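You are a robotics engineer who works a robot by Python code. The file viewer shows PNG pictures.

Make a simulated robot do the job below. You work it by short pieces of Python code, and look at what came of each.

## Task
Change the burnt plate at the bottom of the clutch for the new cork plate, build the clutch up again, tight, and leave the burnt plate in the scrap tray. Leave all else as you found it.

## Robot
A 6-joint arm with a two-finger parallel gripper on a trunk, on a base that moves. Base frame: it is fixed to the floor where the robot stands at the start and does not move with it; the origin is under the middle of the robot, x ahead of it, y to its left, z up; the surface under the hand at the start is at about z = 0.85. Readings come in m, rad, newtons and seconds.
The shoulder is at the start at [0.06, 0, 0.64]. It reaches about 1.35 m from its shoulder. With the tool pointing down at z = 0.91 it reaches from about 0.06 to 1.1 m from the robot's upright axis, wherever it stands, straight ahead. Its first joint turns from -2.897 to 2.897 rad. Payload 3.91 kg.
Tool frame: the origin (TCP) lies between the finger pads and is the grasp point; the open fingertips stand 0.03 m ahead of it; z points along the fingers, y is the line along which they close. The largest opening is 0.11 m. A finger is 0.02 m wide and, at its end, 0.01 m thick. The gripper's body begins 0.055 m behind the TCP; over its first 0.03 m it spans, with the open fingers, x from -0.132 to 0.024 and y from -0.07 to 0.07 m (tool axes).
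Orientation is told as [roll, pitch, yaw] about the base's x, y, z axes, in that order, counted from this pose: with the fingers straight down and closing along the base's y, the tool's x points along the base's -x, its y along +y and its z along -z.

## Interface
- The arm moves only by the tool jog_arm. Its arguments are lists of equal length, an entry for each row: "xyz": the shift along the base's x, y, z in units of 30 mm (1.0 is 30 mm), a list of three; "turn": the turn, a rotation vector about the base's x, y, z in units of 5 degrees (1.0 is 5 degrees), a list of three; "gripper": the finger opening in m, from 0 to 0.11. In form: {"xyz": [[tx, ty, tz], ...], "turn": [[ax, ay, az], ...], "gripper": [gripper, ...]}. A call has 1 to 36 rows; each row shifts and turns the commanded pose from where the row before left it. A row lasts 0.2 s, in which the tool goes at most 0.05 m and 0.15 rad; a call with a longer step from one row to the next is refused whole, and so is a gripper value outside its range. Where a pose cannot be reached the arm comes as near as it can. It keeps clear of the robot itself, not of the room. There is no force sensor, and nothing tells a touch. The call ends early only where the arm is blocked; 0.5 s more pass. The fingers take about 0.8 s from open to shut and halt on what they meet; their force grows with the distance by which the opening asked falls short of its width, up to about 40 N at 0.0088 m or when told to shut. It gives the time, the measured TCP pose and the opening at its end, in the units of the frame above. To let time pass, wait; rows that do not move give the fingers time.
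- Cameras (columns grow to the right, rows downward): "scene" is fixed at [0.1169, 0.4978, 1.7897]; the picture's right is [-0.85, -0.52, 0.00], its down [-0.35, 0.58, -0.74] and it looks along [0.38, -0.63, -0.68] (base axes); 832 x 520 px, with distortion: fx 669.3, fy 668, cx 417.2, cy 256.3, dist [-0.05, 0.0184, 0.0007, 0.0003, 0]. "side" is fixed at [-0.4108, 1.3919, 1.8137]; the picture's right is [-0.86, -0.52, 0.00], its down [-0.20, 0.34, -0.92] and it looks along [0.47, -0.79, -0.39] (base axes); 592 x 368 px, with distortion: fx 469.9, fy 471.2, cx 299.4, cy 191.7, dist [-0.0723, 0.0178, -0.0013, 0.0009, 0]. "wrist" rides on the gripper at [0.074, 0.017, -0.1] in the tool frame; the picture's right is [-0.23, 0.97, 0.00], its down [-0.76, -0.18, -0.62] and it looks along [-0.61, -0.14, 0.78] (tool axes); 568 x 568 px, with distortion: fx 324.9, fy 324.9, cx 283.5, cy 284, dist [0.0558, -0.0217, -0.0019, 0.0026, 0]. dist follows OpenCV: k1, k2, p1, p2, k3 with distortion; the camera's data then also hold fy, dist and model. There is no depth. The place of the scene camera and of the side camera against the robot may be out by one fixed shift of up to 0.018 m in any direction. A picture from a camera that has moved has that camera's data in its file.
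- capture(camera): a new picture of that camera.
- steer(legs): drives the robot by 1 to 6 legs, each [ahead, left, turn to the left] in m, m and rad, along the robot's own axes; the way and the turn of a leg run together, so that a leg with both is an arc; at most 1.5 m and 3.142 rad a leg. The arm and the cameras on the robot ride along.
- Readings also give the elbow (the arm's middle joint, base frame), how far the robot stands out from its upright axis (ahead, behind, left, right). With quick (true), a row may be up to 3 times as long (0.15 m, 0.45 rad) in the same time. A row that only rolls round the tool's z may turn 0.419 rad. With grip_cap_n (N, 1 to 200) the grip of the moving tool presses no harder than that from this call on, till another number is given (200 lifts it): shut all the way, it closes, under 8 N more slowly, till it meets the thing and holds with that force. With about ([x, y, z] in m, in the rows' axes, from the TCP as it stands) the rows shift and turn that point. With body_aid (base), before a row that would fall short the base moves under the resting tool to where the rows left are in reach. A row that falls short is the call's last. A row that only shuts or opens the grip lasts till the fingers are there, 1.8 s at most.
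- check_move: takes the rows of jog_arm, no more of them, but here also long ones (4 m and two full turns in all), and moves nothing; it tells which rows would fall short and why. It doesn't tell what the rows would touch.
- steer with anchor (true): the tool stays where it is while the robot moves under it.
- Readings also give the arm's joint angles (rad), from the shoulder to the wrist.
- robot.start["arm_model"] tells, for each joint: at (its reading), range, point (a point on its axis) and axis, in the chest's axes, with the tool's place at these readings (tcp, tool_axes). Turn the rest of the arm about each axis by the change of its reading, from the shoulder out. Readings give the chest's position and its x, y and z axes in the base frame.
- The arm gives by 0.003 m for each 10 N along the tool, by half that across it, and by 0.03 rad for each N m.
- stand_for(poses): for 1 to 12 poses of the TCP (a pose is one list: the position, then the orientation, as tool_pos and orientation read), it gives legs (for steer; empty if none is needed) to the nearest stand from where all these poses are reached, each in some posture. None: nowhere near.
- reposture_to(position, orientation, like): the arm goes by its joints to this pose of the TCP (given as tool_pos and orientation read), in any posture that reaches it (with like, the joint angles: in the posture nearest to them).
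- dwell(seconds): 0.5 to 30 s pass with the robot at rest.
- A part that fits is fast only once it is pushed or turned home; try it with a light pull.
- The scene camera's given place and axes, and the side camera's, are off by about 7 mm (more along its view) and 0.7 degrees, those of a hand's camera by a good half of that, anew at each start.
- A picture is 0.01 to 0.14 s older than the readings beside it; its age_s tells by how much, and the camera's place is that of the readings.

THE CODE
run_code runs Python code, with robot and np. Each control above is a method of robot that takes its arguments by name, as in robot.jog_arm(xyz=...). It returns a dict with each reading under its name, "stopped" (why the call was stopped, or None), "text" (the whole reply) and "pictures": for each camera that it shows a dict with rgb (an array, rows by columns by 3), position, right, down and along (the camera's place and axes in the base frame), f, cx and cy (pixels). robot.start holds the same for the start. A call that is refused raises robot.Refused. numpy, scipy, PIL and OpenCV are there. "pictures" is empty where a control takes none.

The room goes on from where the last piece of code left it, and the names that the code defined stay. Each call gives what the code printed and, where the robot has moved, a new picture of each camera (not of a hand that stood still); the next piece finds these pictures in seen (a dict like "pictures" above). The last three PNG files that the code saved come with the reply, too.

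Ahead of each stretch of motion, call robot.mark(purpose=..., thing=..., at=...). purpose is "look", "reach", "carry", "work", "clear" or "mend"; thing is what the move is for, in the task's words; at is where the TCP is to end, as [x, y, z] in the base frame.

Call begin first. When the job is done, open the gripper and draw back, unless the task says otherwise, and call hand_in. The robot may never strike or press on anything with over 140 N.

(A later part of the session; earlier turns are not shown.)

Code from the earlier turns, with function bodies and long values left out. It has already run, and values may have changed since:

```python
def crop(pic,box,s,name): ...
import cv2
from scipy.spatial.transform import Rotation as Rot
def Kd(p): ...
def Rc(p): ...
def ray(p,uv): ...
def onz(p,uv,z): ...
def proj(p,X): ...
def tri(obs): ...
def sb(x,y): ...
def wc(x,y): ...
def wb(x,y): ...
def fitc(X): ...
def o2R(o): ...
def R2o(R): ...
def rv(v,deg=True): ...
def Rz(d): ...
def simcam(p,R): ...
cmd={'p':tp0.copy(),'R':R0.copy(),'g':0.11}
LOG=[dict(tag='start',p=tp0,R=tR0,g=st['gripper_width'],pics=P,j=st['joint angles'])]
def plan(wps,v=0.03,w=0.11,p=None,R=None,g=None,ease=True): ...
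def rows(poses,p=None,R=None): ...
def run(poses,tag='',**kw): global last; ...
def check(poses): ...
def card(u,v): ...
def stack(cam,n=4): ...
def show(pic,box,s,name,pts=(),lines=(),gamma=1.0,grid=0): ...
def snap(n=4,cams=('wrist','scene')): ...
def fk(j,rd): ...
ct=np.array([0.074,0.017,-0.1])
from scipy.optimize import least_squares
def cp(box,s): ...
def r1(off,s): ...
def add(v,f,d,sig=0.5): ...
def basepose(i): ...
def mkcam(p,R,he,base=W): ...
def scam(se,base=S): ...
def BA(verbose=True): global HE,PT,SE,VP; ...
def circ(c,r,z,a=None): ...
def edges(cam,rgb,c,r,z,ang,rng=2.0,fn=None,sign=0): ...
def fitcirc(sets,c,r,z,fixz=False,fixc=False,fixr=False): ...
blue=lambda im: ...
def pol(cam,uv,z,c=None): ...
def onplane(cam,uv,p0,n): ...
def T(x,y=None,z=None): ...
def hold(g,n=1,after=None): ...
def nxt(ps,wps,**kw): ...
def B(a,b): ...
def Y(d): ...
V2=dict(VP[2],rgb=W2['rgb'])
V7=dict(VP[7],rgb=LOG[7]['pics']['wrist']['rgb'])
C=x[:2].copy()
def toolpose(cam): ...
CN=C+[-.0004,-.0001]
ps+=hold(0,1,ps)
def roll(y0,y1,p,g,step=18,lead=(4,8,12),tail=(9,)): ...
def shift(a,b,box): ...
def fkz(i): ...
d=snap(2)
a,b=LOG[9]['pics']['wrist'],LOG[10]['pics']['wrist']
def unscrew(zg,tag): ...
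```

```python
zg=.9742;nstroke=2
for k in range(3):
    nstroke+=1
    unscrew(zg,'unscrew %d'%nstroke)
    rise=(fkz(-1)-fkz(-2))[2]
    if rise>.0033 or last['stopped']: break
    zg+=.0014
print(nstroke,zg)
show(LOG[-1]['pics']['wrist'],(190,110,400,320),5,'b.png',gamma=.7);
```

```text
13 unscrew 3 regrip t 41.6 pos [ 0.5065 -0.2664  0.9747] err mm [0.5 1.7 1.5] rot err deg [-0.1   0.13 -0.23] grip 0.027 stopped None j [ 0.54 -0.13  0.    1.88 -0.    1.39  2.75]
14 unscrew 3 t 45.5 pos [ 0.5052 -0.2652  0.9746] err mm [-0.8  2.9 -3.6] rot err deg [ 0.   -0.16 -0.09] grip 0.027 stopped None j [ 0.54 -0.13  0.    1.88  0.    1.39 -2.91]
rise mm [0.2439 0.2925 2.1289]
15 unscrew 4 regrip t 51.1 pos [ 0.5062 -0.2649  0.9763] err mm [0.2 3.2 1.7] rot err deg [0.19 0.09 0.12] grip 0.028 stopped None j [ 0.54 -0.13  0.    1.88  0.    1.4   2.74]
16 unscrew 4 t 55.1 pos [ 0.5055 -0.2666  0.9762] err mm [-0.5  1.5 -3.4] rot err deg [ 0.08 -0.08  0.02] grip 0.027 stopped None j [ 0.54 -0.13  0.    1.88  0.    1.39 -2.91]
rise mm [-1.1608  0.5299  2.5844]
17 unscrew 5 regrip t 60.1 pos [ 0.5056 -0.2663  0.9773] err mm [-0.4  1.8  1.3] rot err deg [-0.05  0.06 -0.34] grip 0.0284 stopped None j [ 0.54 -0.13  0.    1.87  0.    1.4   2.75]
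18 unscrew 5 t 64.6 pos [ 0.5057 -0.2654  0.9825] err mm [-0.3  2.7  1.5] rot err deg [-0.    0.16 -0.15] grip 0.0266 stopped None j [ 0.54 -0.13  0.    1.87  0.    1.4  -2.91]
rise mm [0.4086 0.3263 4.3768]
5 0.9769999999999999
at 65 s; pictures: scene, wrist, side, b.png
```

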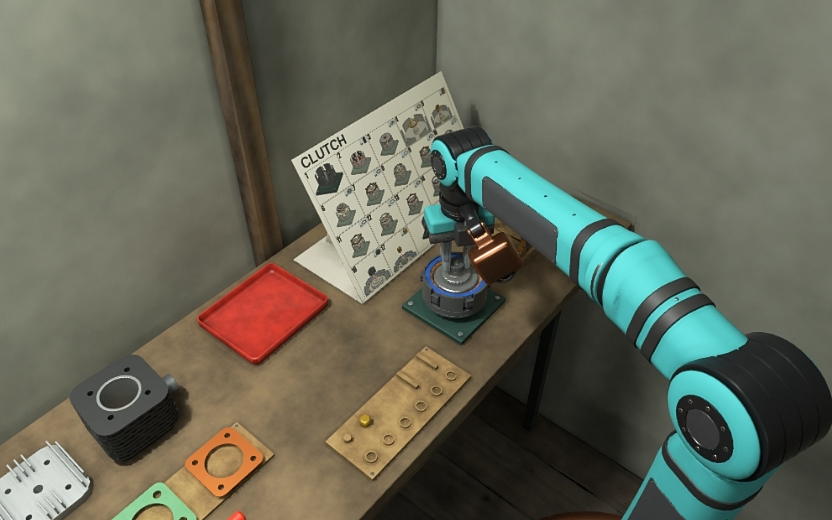

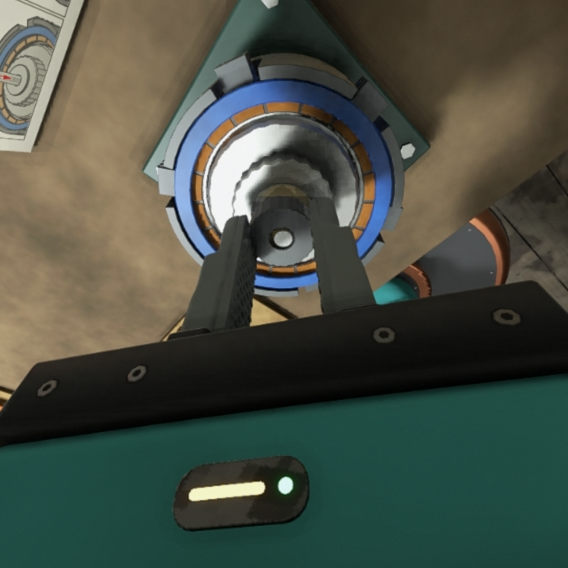

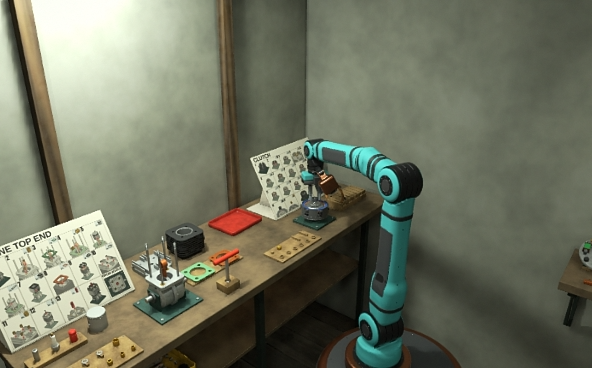

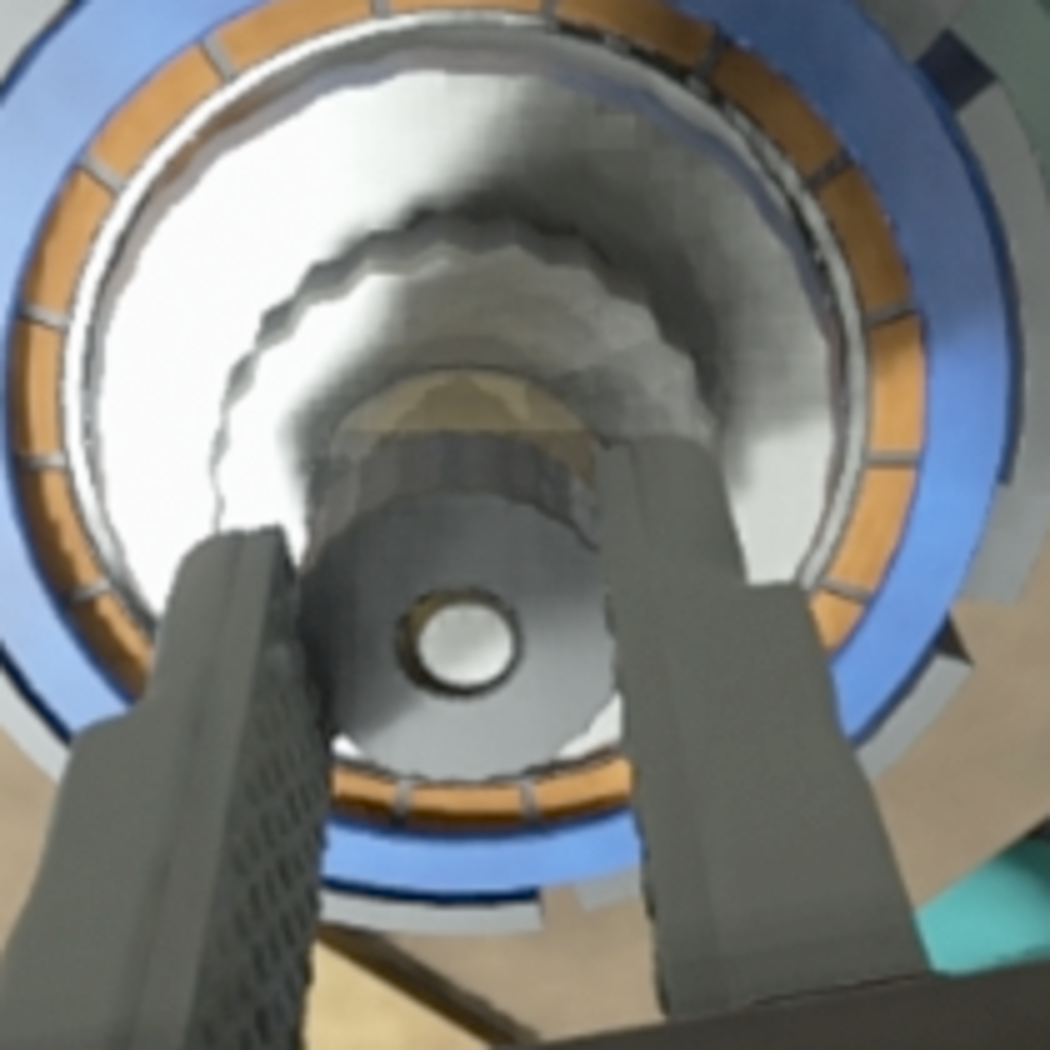

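```python
Pnut=B(.487,.055)
def carry(A,zA,Bp,zB,zt,R0_,R1_,g,v=.028,w=.12):
    A=np.array(A);Bp=np.array(Bp);d=Rot.from_matrix(R1_@R0_.T).as_rotvec();Rm=lambda t:rv(d*t,False)@R0_
    return [(T(A,zA),R0_,g),(T(A+(Bp-A)*.12,max(zt,zA)),Rm(.12),g),(T(A+(Bp-A)*.5,zt),Rm(.5),g),(T(A+(Bp-A)*.92,zB+.4*(zt-zB)),Rm(.92),g),(T(Bp,zB),R1_,g)]
robot.mark(purpose='carry',thing='clutch nut',at=T(Pnut,.887).tolist())
ps=plan([(T(CN,1.0),Y(136),0)],v=.006,ease=False)
ps=nxt(ps,carry(CN,1.01,Pnut,.905,1.015,Y(136),Y(136),0))
ps=nxt(ps,[(T(Pnut,.887),None,0)],v=.009)
ps+=hold(0,1,ps)+hold(.042,2,ps)
r=run(ps,'set nut');d=snap(2); show(d['wrist'],(130,60,450,330),4,'a.png',gamma=.7)
robot.mark(purpose='reach',thing='washer',at=T(C,.967).tolist())
ps=plan([(T(Pnut,.915),Y(136),.042),(T(Pnut+(C-Pnut)*.2,.975),Y(128),.05),(T(Pnut+(C-Pnut)*.7,1.015),Y(100),.06),(T(C,1.005),Y(82),.06)],v=.03,w=.14)
r=run(ps,'above washer');d=snap(3); show(d['wrist'],(170,45,400,285),5.5,'b.png',gamma=.8,grid=20)
show(d['scene'],(400,220,520,330),9,'c.png',gamma=.7);
```

```text
19 set nut t 69.3 pos [ 0.4896 -0.0115  0.8894] err mm [-1.1  2.2  3.4] rot err deg [ 0.    0.   -0.15] grip 0.0418 stopped None j [ 0.02 -0.25  0.    2.15  0.    1.24 -2.4 ]
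20 above washer t 72.4 pos [ 0.5077 -0.2657  1.0044] err mm [1.3 2.3 0.4] rot err deg [ 0.42  0.11 -0.18] grip 0.0596 stopped None j [ 0.54 -0.13  0.    1.82  0.    1.45 -1.97]
at 72 s; pictures: scene, wrist, side, a.png, b.png, c.png
```

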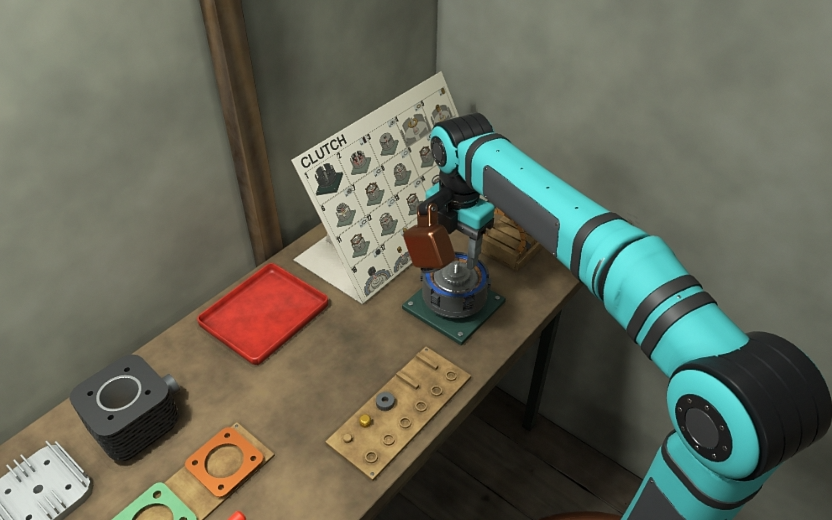

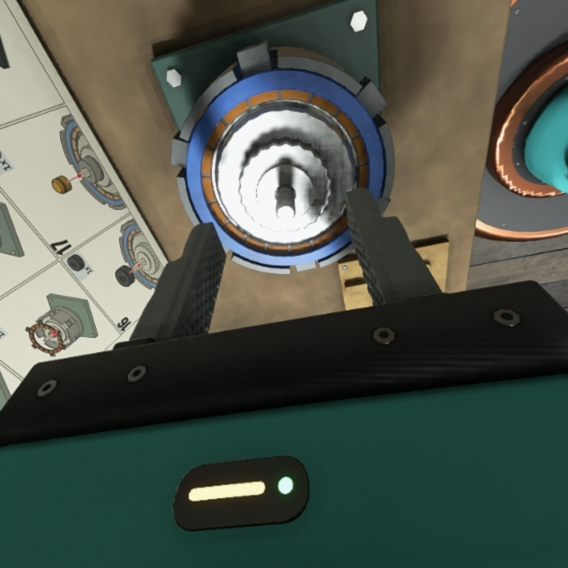

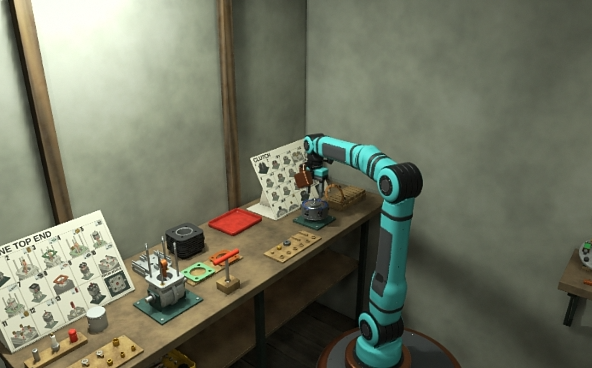

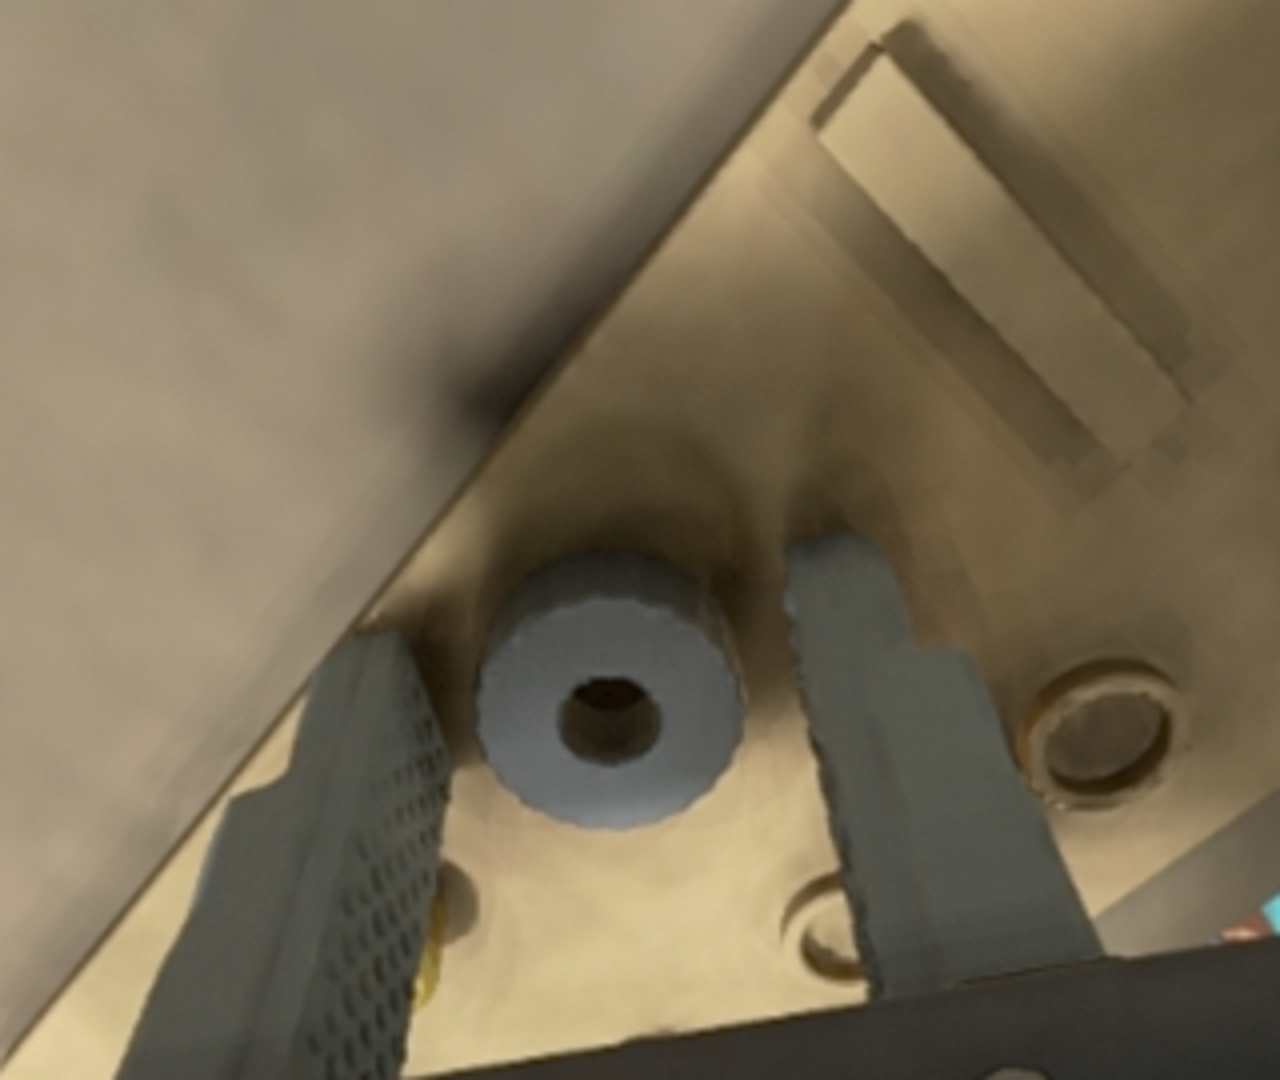

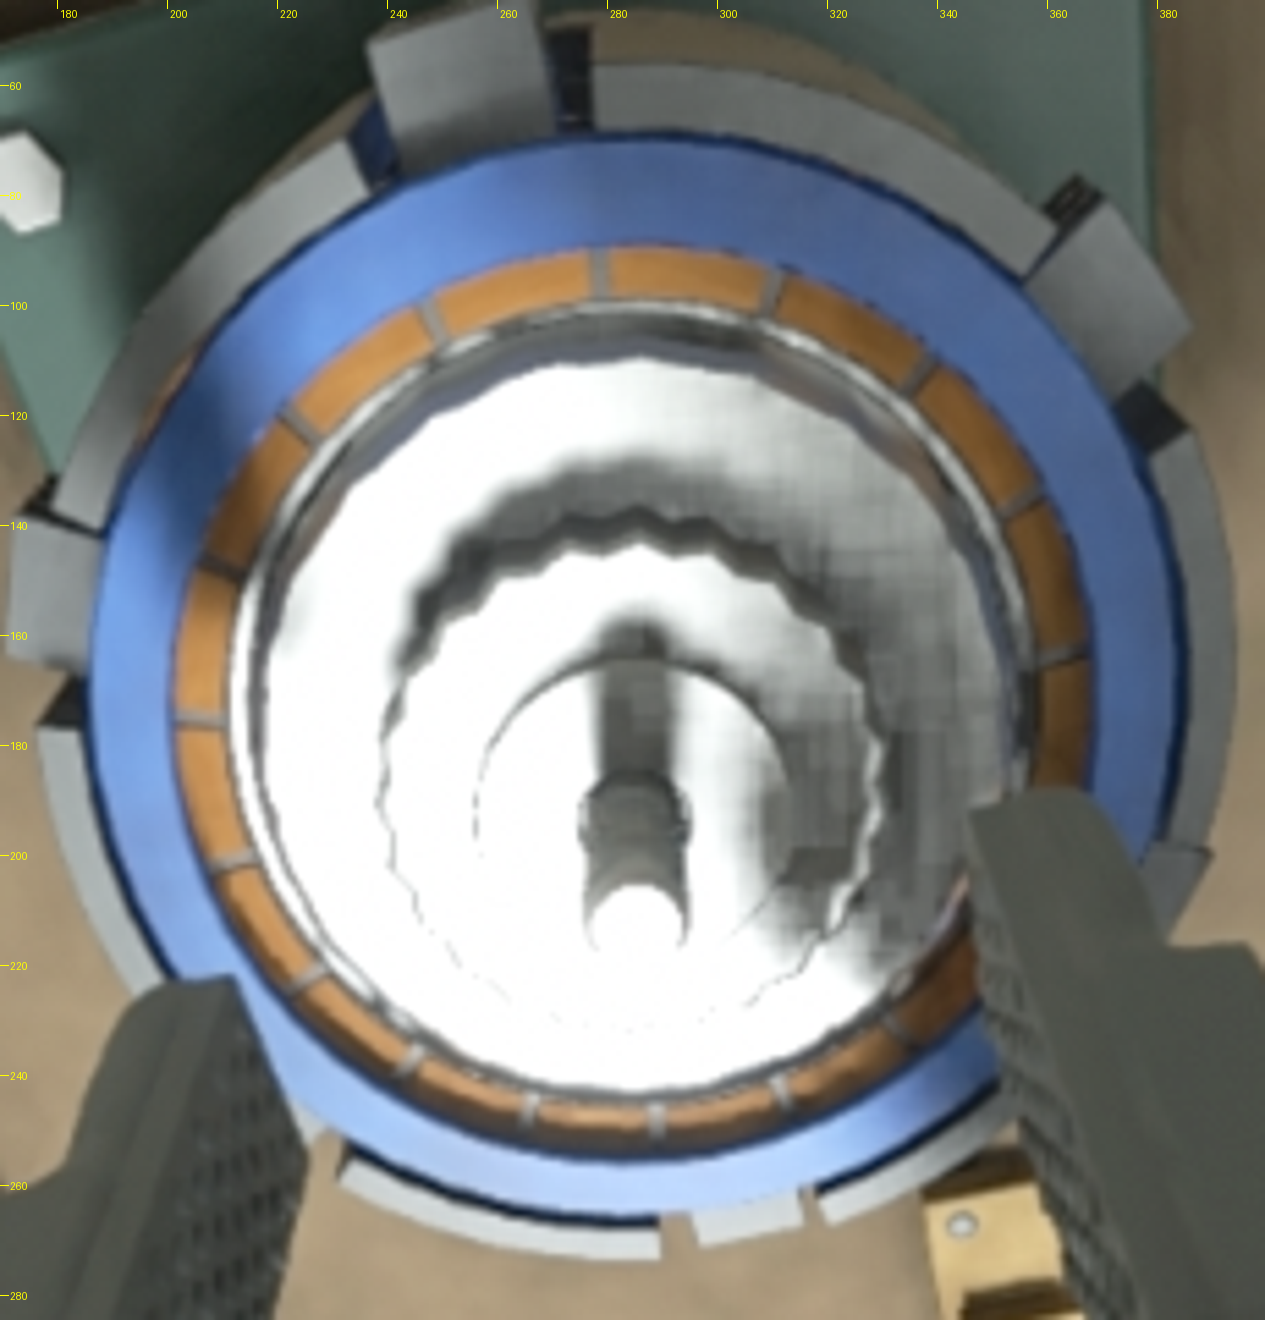

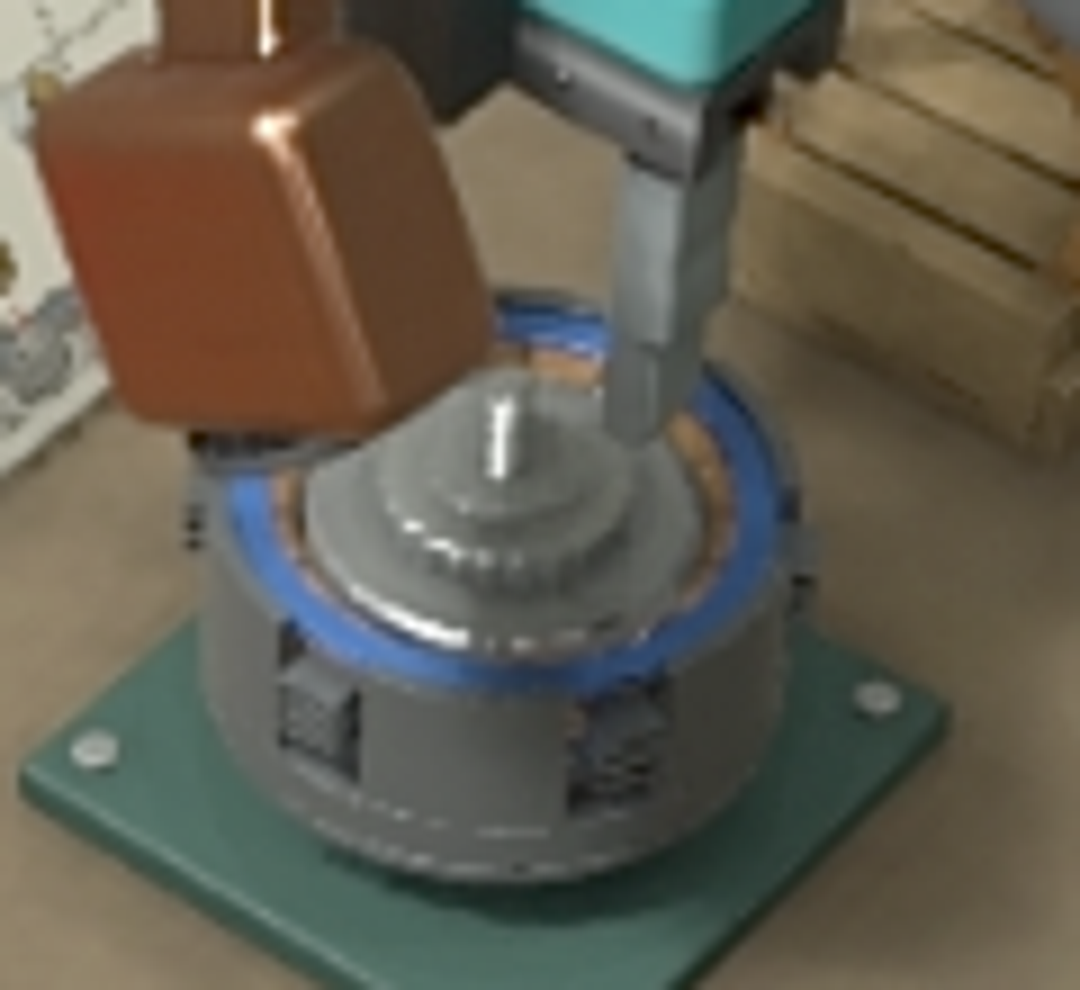

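```python
SLOT=np.array([82,22,-38,-98,-158,142])+0.2
wall_ang=np.concatenate([np.arange(s+13,s+48,2.5) for s in SLOT])
def camof(i):
    return dict(mkcam(*basepose(i),HE),rgb=LOG[i]['pics']['wrist']['rgb'])
def vis(cam,X,g):
    # is the point hidden by fingers or gripper body?
    p,R=toolpose(cam);o=ct+HE[:3];Xt=(X-p)@R;ok=np.ones(len(X),bool)
    for t in np.linspace(.2,1,160):
        q=o+(Xt-o)*t;ay=np.abs(q[:,1])-g/2
        th=np.where(q[:,2]>.010,.0115,.017)
        ok&=~((np.abs(q[:,0])<.0115)&(ay>-.0015)&(ay<th)&(q[:,2]<.0315))
    uv=proj(cam,X);ok&=(uv[:,1]<352-uv[:,0]*.135)&(uv[:,1]>3)&(uv[:,0]>3)&(uv[:,0]<564)
    return ok
def refine(cam,g,circles,rngs=(3,2,1.5),prior=.002,verbose=True):
    c0=np.array(cam['position']);t=np.zeros(3)
    for rg in rngs:
        cm=dict(cam,position=c0+t);sets=[]
        for (cc,r,z,ang,fn,sg) in circles:
            ang=np.array(ang,float);ang=ang[vis(cm,circ(cc,r,z,ang),g)]
            sets.append((cc,r,z,edges(cm,cam['rgb'],cc,r,z,ang,rg,fn,sg)))
        def f(t):
            cm=dict(cam,position=c0+t)
            return np.r_[np.concatenate([(np.linalg.norm(onz(cm,uv,z)[:,:2]-cc,axis=1)-r)/.0003 for cc,r,z,uv in sets]),t/prior]
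        s=least_squares(f,t,loss='cauchy',x_scale=.001);t=s.x
    if verbose: print('refine shift mm',(t*1e3).round(2),'n',len(s.fun)-3,'med',round(np.median(np.abs(s.fun))*.3,2))
    return dict(cam,position=c0+t)
# rim model from calibrated views
for r,z in ((.0593,.9312),):
    c=C
    for rg in (2,1.2):
        x,e=fitcirc([(V,edges(V,V['rgb'],c,r,z,wall_ang,rg)) for V in (V2,V7)],c,r,z);c,r,z=x[:2],x[2],x[3]
    print('rim',x,e)
RW,ZW=x[2],x[3]
BL_=[(C,.0465,.9295,np.arange(0,360,3),blue,1)]
V20=refine(camof(20),.06,BL_); print(toolpose(V20)[0]-LOG[20]['cp'])
refine(camof(20),.06,[(C,RW,ZW,wall_ang,None,0)])
V18=refine(camof(18),.027,BL_);V8=refine(camof(8),.029,BL_);V3=refine(camof(3),.017,BL_)
for i,V in ((3,V3),(8,V8),(18,V18)): print(i,toolpose(V)[0]-LOG[i]['cp'])
b20=cp((170,45),5.5)
wp=[b20(*p) for p in ((640,668),(560,683),(500,735),(476,815),(720,688),(775,740),(790,830),(770,900))]
print('washer',fitcirc([(V20,wp)],C,.015,.939,fixc=True))
gp=[b20(*p) for p in ((640,545),(705,555),(575,555),(510,578),(765,583),(383,745),(380,803),(880,745),(878,803),(830,935),(778,985),(415,905))]
print('gear tips',fitcirc([(V20,gp)],C,.025,.936,fixc=True))
mod=[(RW,ZW),(.0465,.9295),(.0417,.9255),(.0395,.922),(.038,.9285),(.025,.9365),(.0152,.939),(.005,.961),(.005,.939)]
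show(V20,(170,45,400,285),5.5,'a.png',lines=[proj(V20,circ(C,r,z)) for r,z in mod],gamma=1.1);
```

```text
rim [ 0.5057 -0.266   0.0594  0.9328] 0.18038484065475974
refine shift mm [ 0.89 -0.61 -0.12] n 106 med 0.07
[0.0012 0.0017 0.0009]
refine shift mm [ 0.96 -0.69  0.1 ] n 74 med 0.11
refine shift mm [ 0.82 -0.19  0.33] n 88 med 0.05
refine shift mm [ 1.03 -0.66 -0.03] n 83 med 0.1
refine shift mm [-0.18  0.23  0.63] n 87 med 0.09
3 [-0.0011  0.0023  0.0019]
8 [0.0009 0.0017 0.0011]
18 [0.0005 0.0021 0.0018]
washer (array([ 0.5057, -0.2619,  0.0156,  0.9414]), np.float64(0.17808817274330652))
gear tips (array([ 0.5057, -0.2575,  0.0247,  0.9373]), np.float64(0.25640147790766415))
at 72 s; pictures: a.png
```

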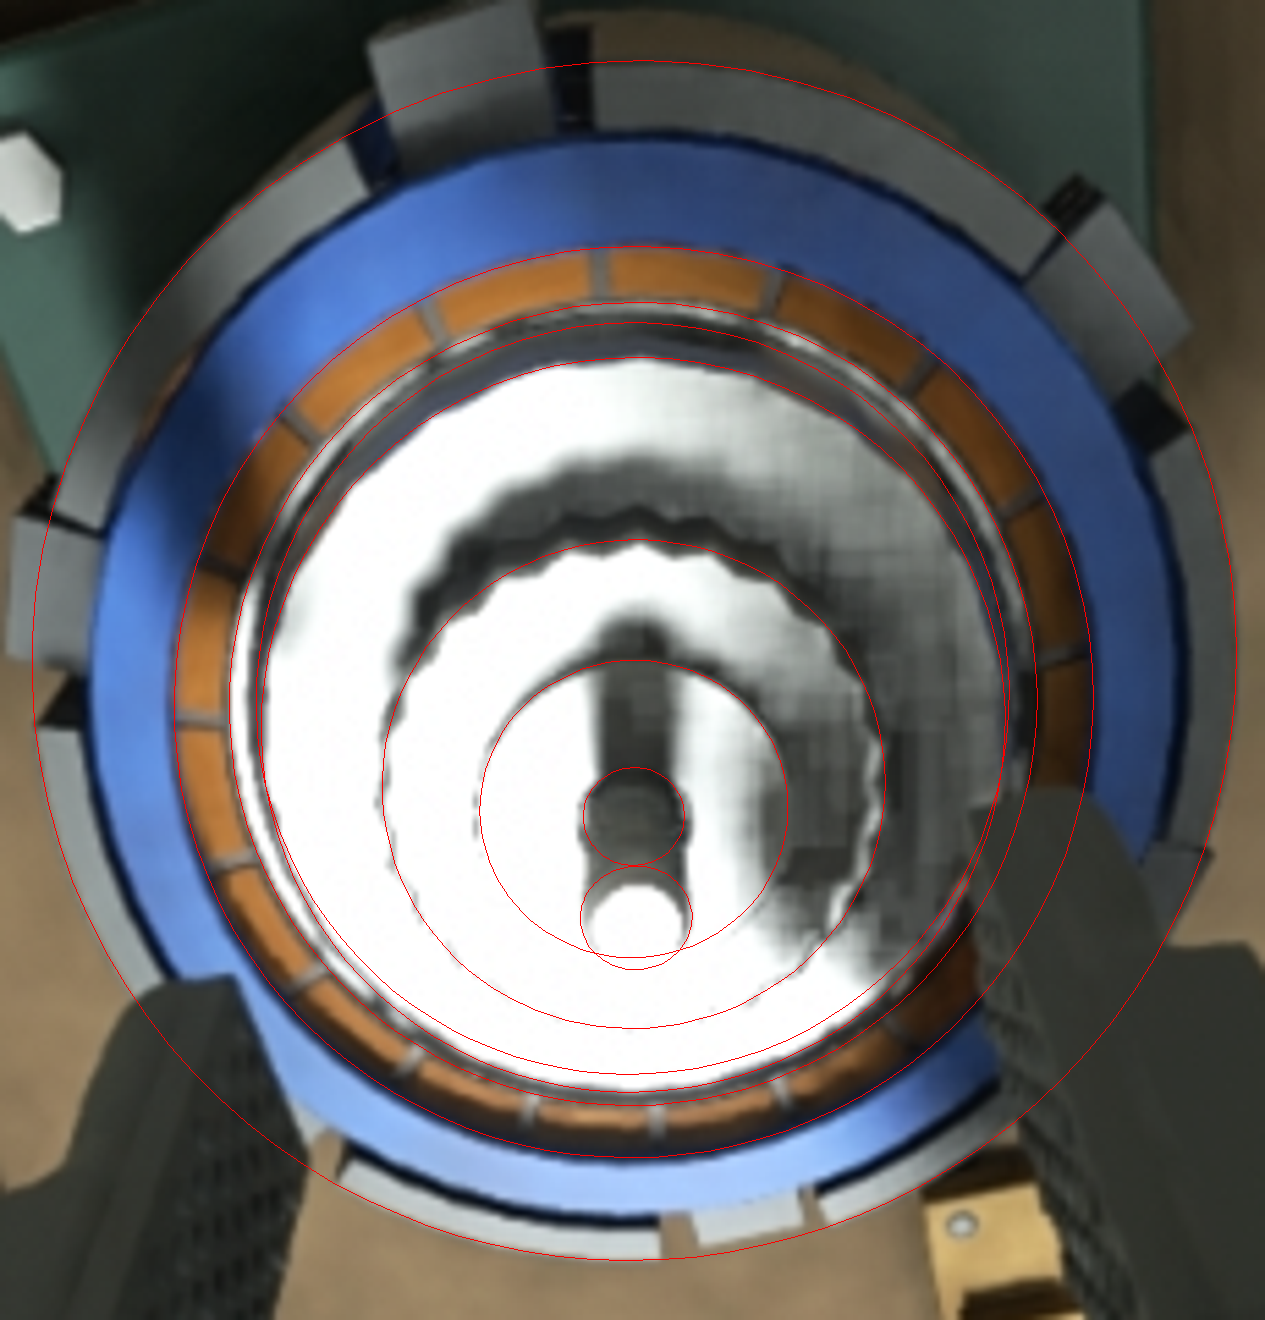

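```python
OFF=np.array([.0002,.002,.0012])
Cw=C+[-.0008,.0002]
robot.mark(purpose='reach',thing='washer',at=T(Cw,.9678).tolist())
ps=plan([(T(Cw,.9678),Y(82),.042)],v=.011); ps+=hold(.042,1,ps)+hold(0,1,ps)
r=run(ps,'grip washer'); d=snap(2); V=refine(camof(-1),.031,BL_); print(toolpose(V)[0])
show(d['wrist'],(190,110,400,320),5,'a.png',gamma=.9)
robot.mark(purpose='carry',thing='washer',at=T(Cw,1.0).tolist())
r=run(plan([(T(Cw,1.0),None,0)],v=.007),'lift washer'); d=snap(2)
show(d['wrist'],(190,110,400,320),5,'b.png',gamma=.9);show(d['scene'],(400,220,520,330),9,'c.png',gamma=.7);
```

```text
21 grip washer t 74.4 pos [ 0.5052 -0.2647  0.9684] err mm [0.5 3.  1.8] rot err deg [-0.05  0.06 -0.24] grip 0.0307 stopped None j [ 0.54 -0.13  0.    1.89  0.    1.38 -1.96]
refine shift mm [ 0.48 -0.08  0.73] n 87 med 0.07
[ 0.5056 -0.2648  0.969 ]
22 lift washer t 76.3 pos [ 0.5058 -0.2642  0.9984] err mm [ 1.1  3.5 -0.4] rot err deg [-0.06 -0.05 -0.24] grip 0.0307 stopped None j [ 0.54 -0.13  0.    1.84  0.    1.44 -1.96]
at 76 s; pictures: scene, wrist, side, a.png, b.png, c.png
```

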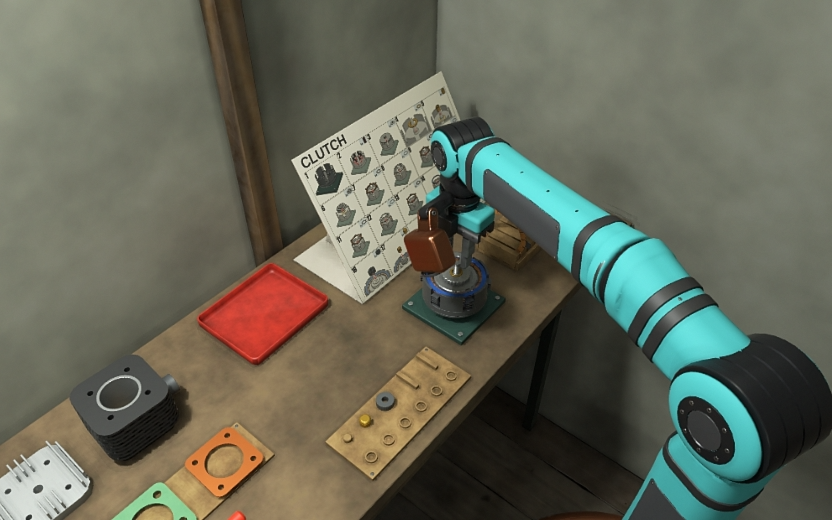

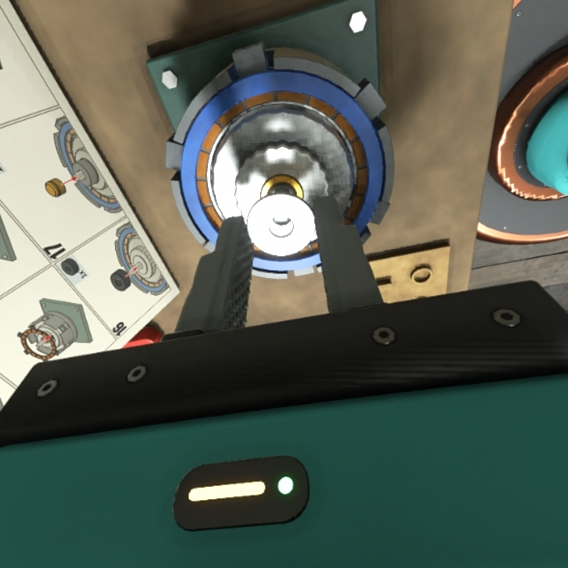

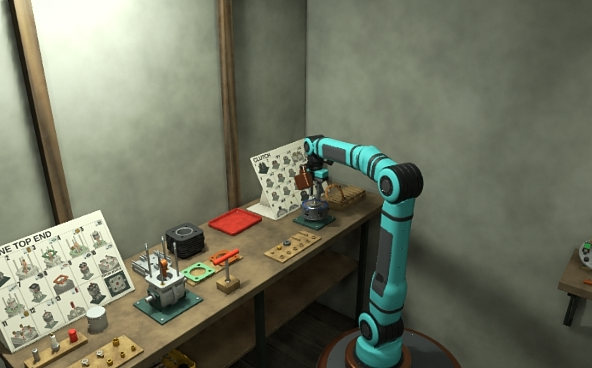

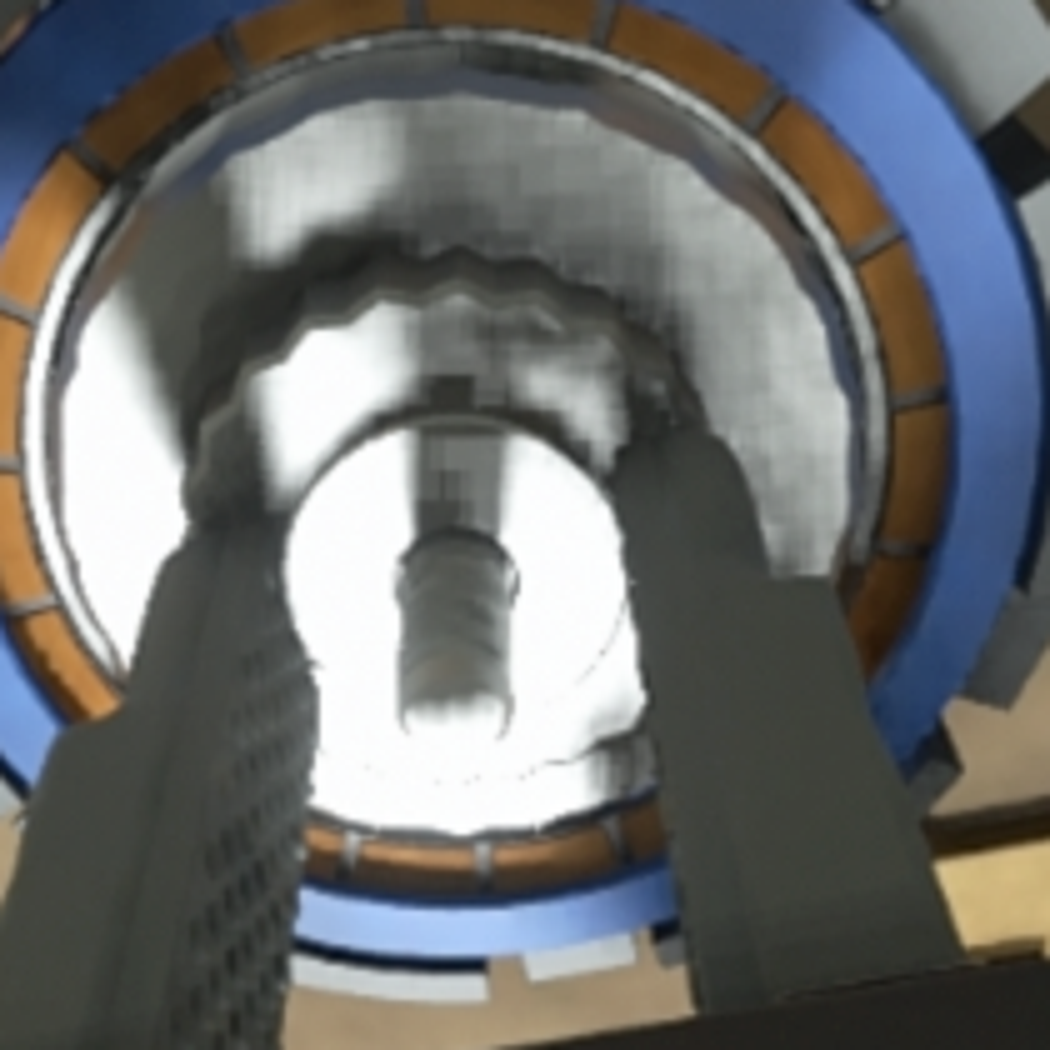

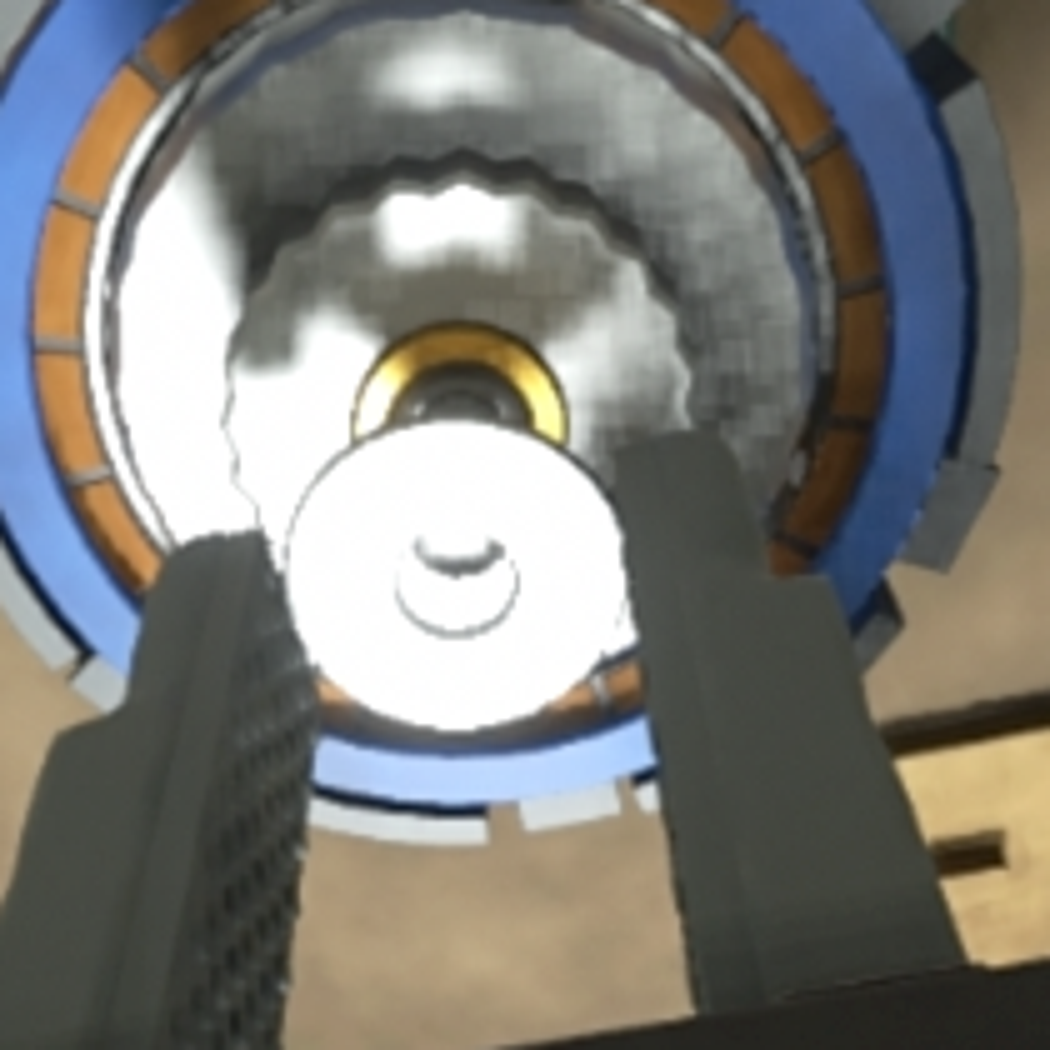

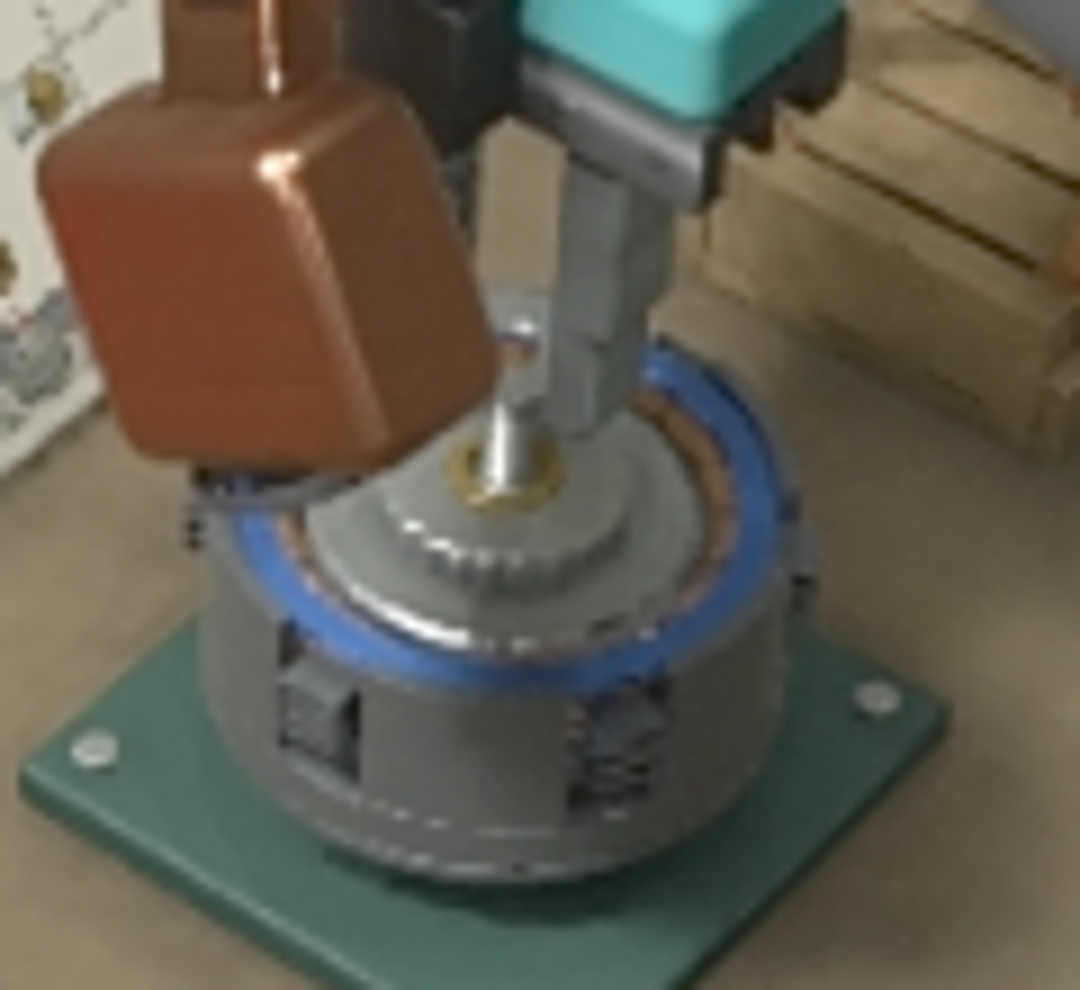

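```python
Pw=np.array([.4372,-.0347])
robot.mark(purpose='carry',thing='washer',at=T(Pw,.89).tolist())
ps=plan(carry(Cw,1.005,Pw,.908,1.005,Y(82),Y(82),0),v=.028)
ps=nxt(ps,[(T(Pw,.89),None,0)],v=.008)
r=run(ps,'washer down');d=snap(2); show(d['wrist'],(130,60,450,330),4,'a.png',gamma=.9)
print(fkz(-1)-LOG[-1]['cp'])
```

```text
23 washer down t 80.3 pos [ 0.4398 -0.0328  0.8916] err mm [2.8 3.9 2.8] rot err deg [-0.05  0.06 -0.24] grip 0.0307 stopped None j [ 0.09 -0.35  0.    2.22  0.    1.27 -1.52]
[-0.0005  0.0027  0.003 ]
at 80 s; pictures: scene, wrist, side, a.png
```

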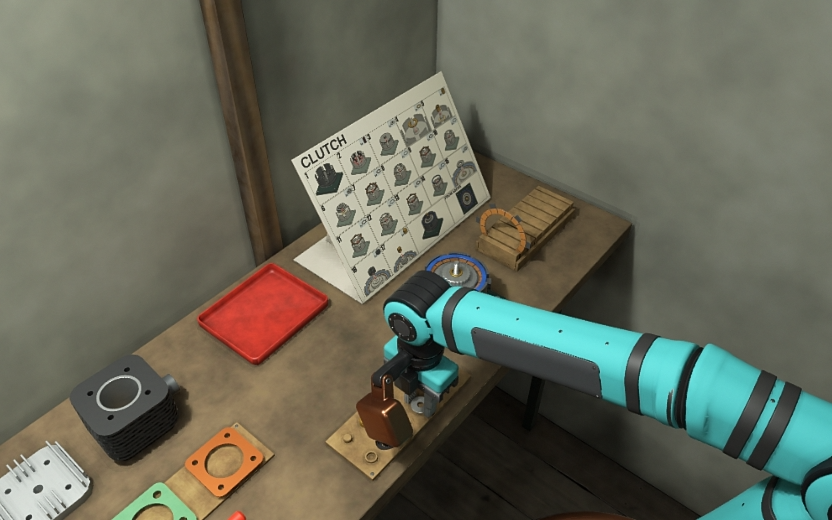

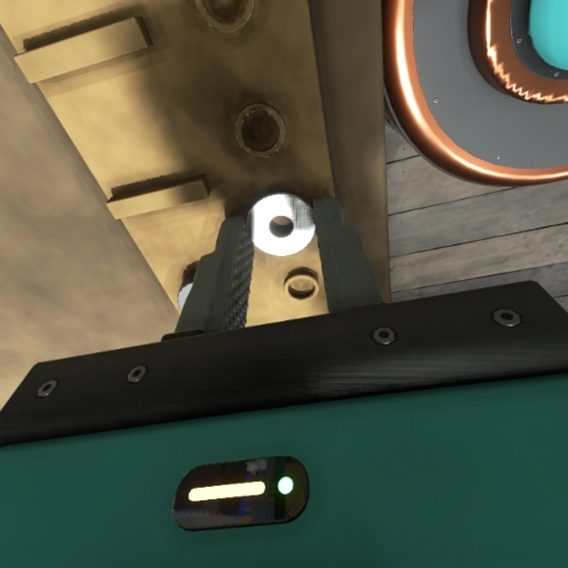

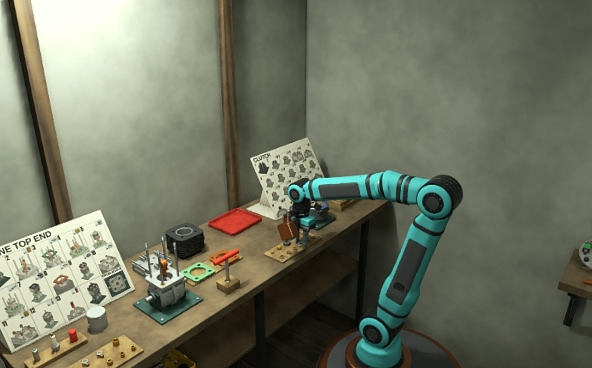

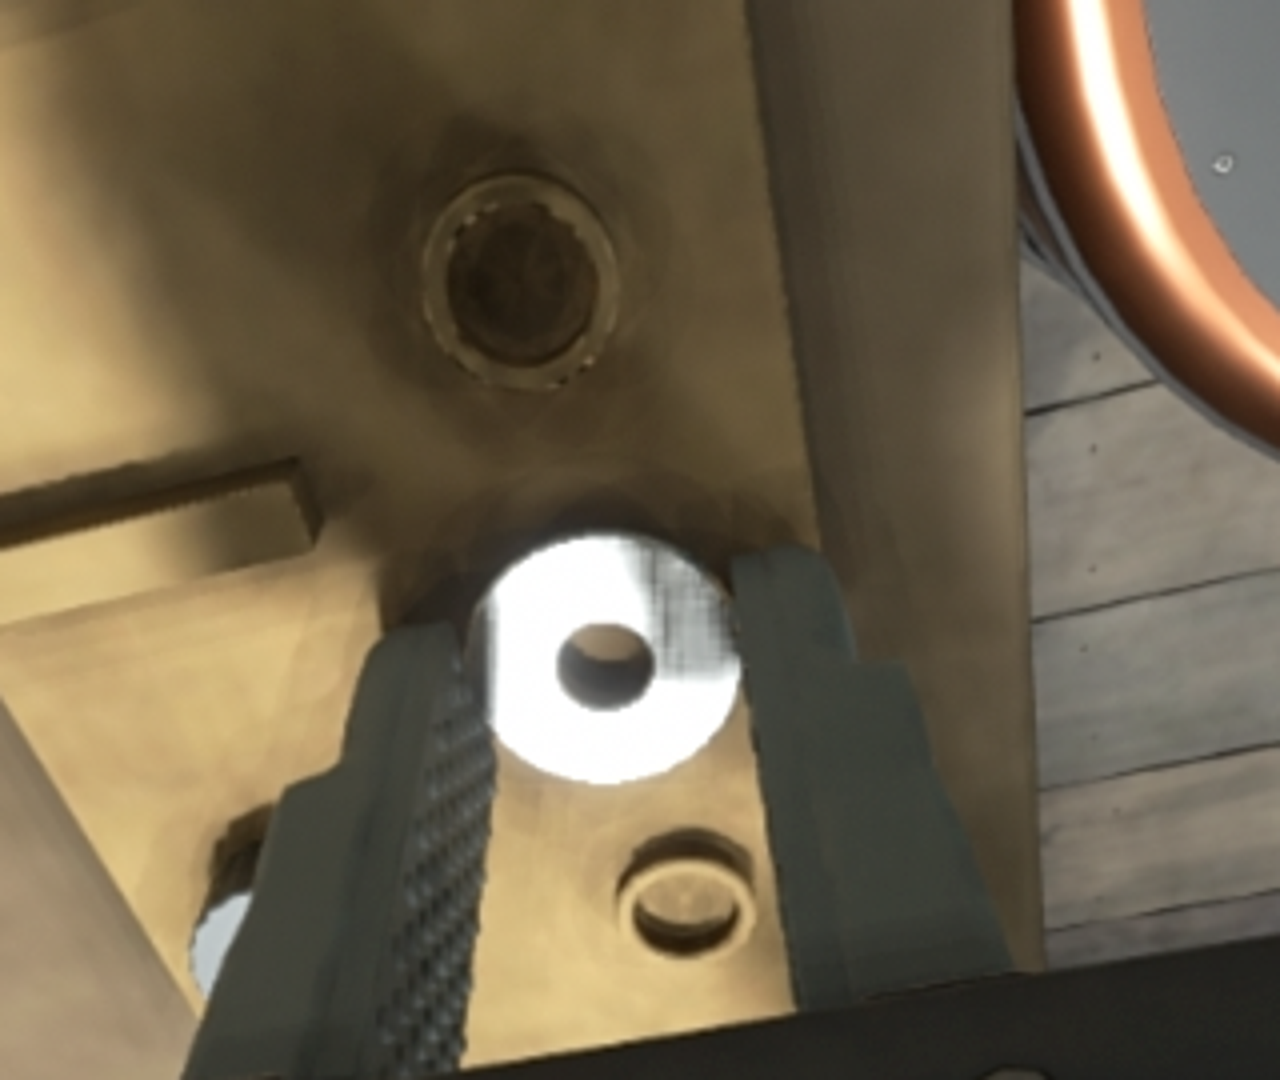

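```python
robot.mark(purpose='clear',thing='washer',at=T(Pw,.91).tolist())
r=run(hold(.045,2),'release washer');d=snap(2); show(d['wrist'],(130,60,450,330),3,'a.png',gamma=.9)
robot.mark(purpose='reach',thing='clutch hub',at=T(C,.9615).tolist())
ps=plan([(T(Pw,.915),Y(82),.045),(T(Pw+(C-Pw)*.15,.975),Y(66),.055),(T(Pw+(C-Pw)*.7,1.012),Y(14),.066),(T(C,1.0),Y(-8),.066)],v=.03,w=.14)
ps=nxt(ps,[(T(C,.9615),None,.064)],v=.012); ps+=hold(0,1,ps)
r=run(ps,'grip hub');d=snap(2); V=refine(camof(-1),.049,BL_); print(toolpose(V)[0]); show(d['wrist'],(150,60,420,320),4,'b.png',gamma=.9)
robot.mark(purpose='work',thing='clutch hub',at=T(C,.9695).tolist())
r=run(plan([(T(C,.9695),None,0)],v=.003,ease=False),'pull hub');d=snap(2); V=refine(camof(-1),.049,BL_); print(toolpose(V)[0]); show(d['wrist'],(150,60,420,320),4,'c.png',gamma=.9);
```

```text
24 release washer t 81.4 pos [ 0.437  -0.0326  0.8901] err mm [0.  4.1 1.3] rot err deg [-0.05  0.06 -0.24] grip 0.0449 stopped None j [ 0.09 -0.35  0.    2.22  0.    1.27 -1.51]
25 grip hub t 86.9 pos [ 0.5076 -0.2666  0.96  ] err mm [ 2.1  1.3 -0.3] rot err deg [-0.05  0.06 -0.19] grip 0.0515 stopped None j [ 0.54 -0.12  0.    1.9   0.    1.37 -0.4 ]
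refine shift mm [-0.2  -0.08  0.36] n 81 med 0.06
[ 0.5065 -0.2663  0.9617]
26 pull hub t 88.8 pos [ 0.5077 -0.2656  0.9703] err mm [2.2 2.3 2. ] rot err deg [-0.03  0.18 -0.19] grip 0.0515 stopped None j [ 0.54 -0.13  0.    1.88 -0.    1.38 -0.39]
refine shift mm [-0.03  0.04  0.43] n 88 med 0.08
[ 0.5066 -0.2656  0.9704]
at 89 s; pictures: scene, wrist, side, a.png, b.png, c.png
```

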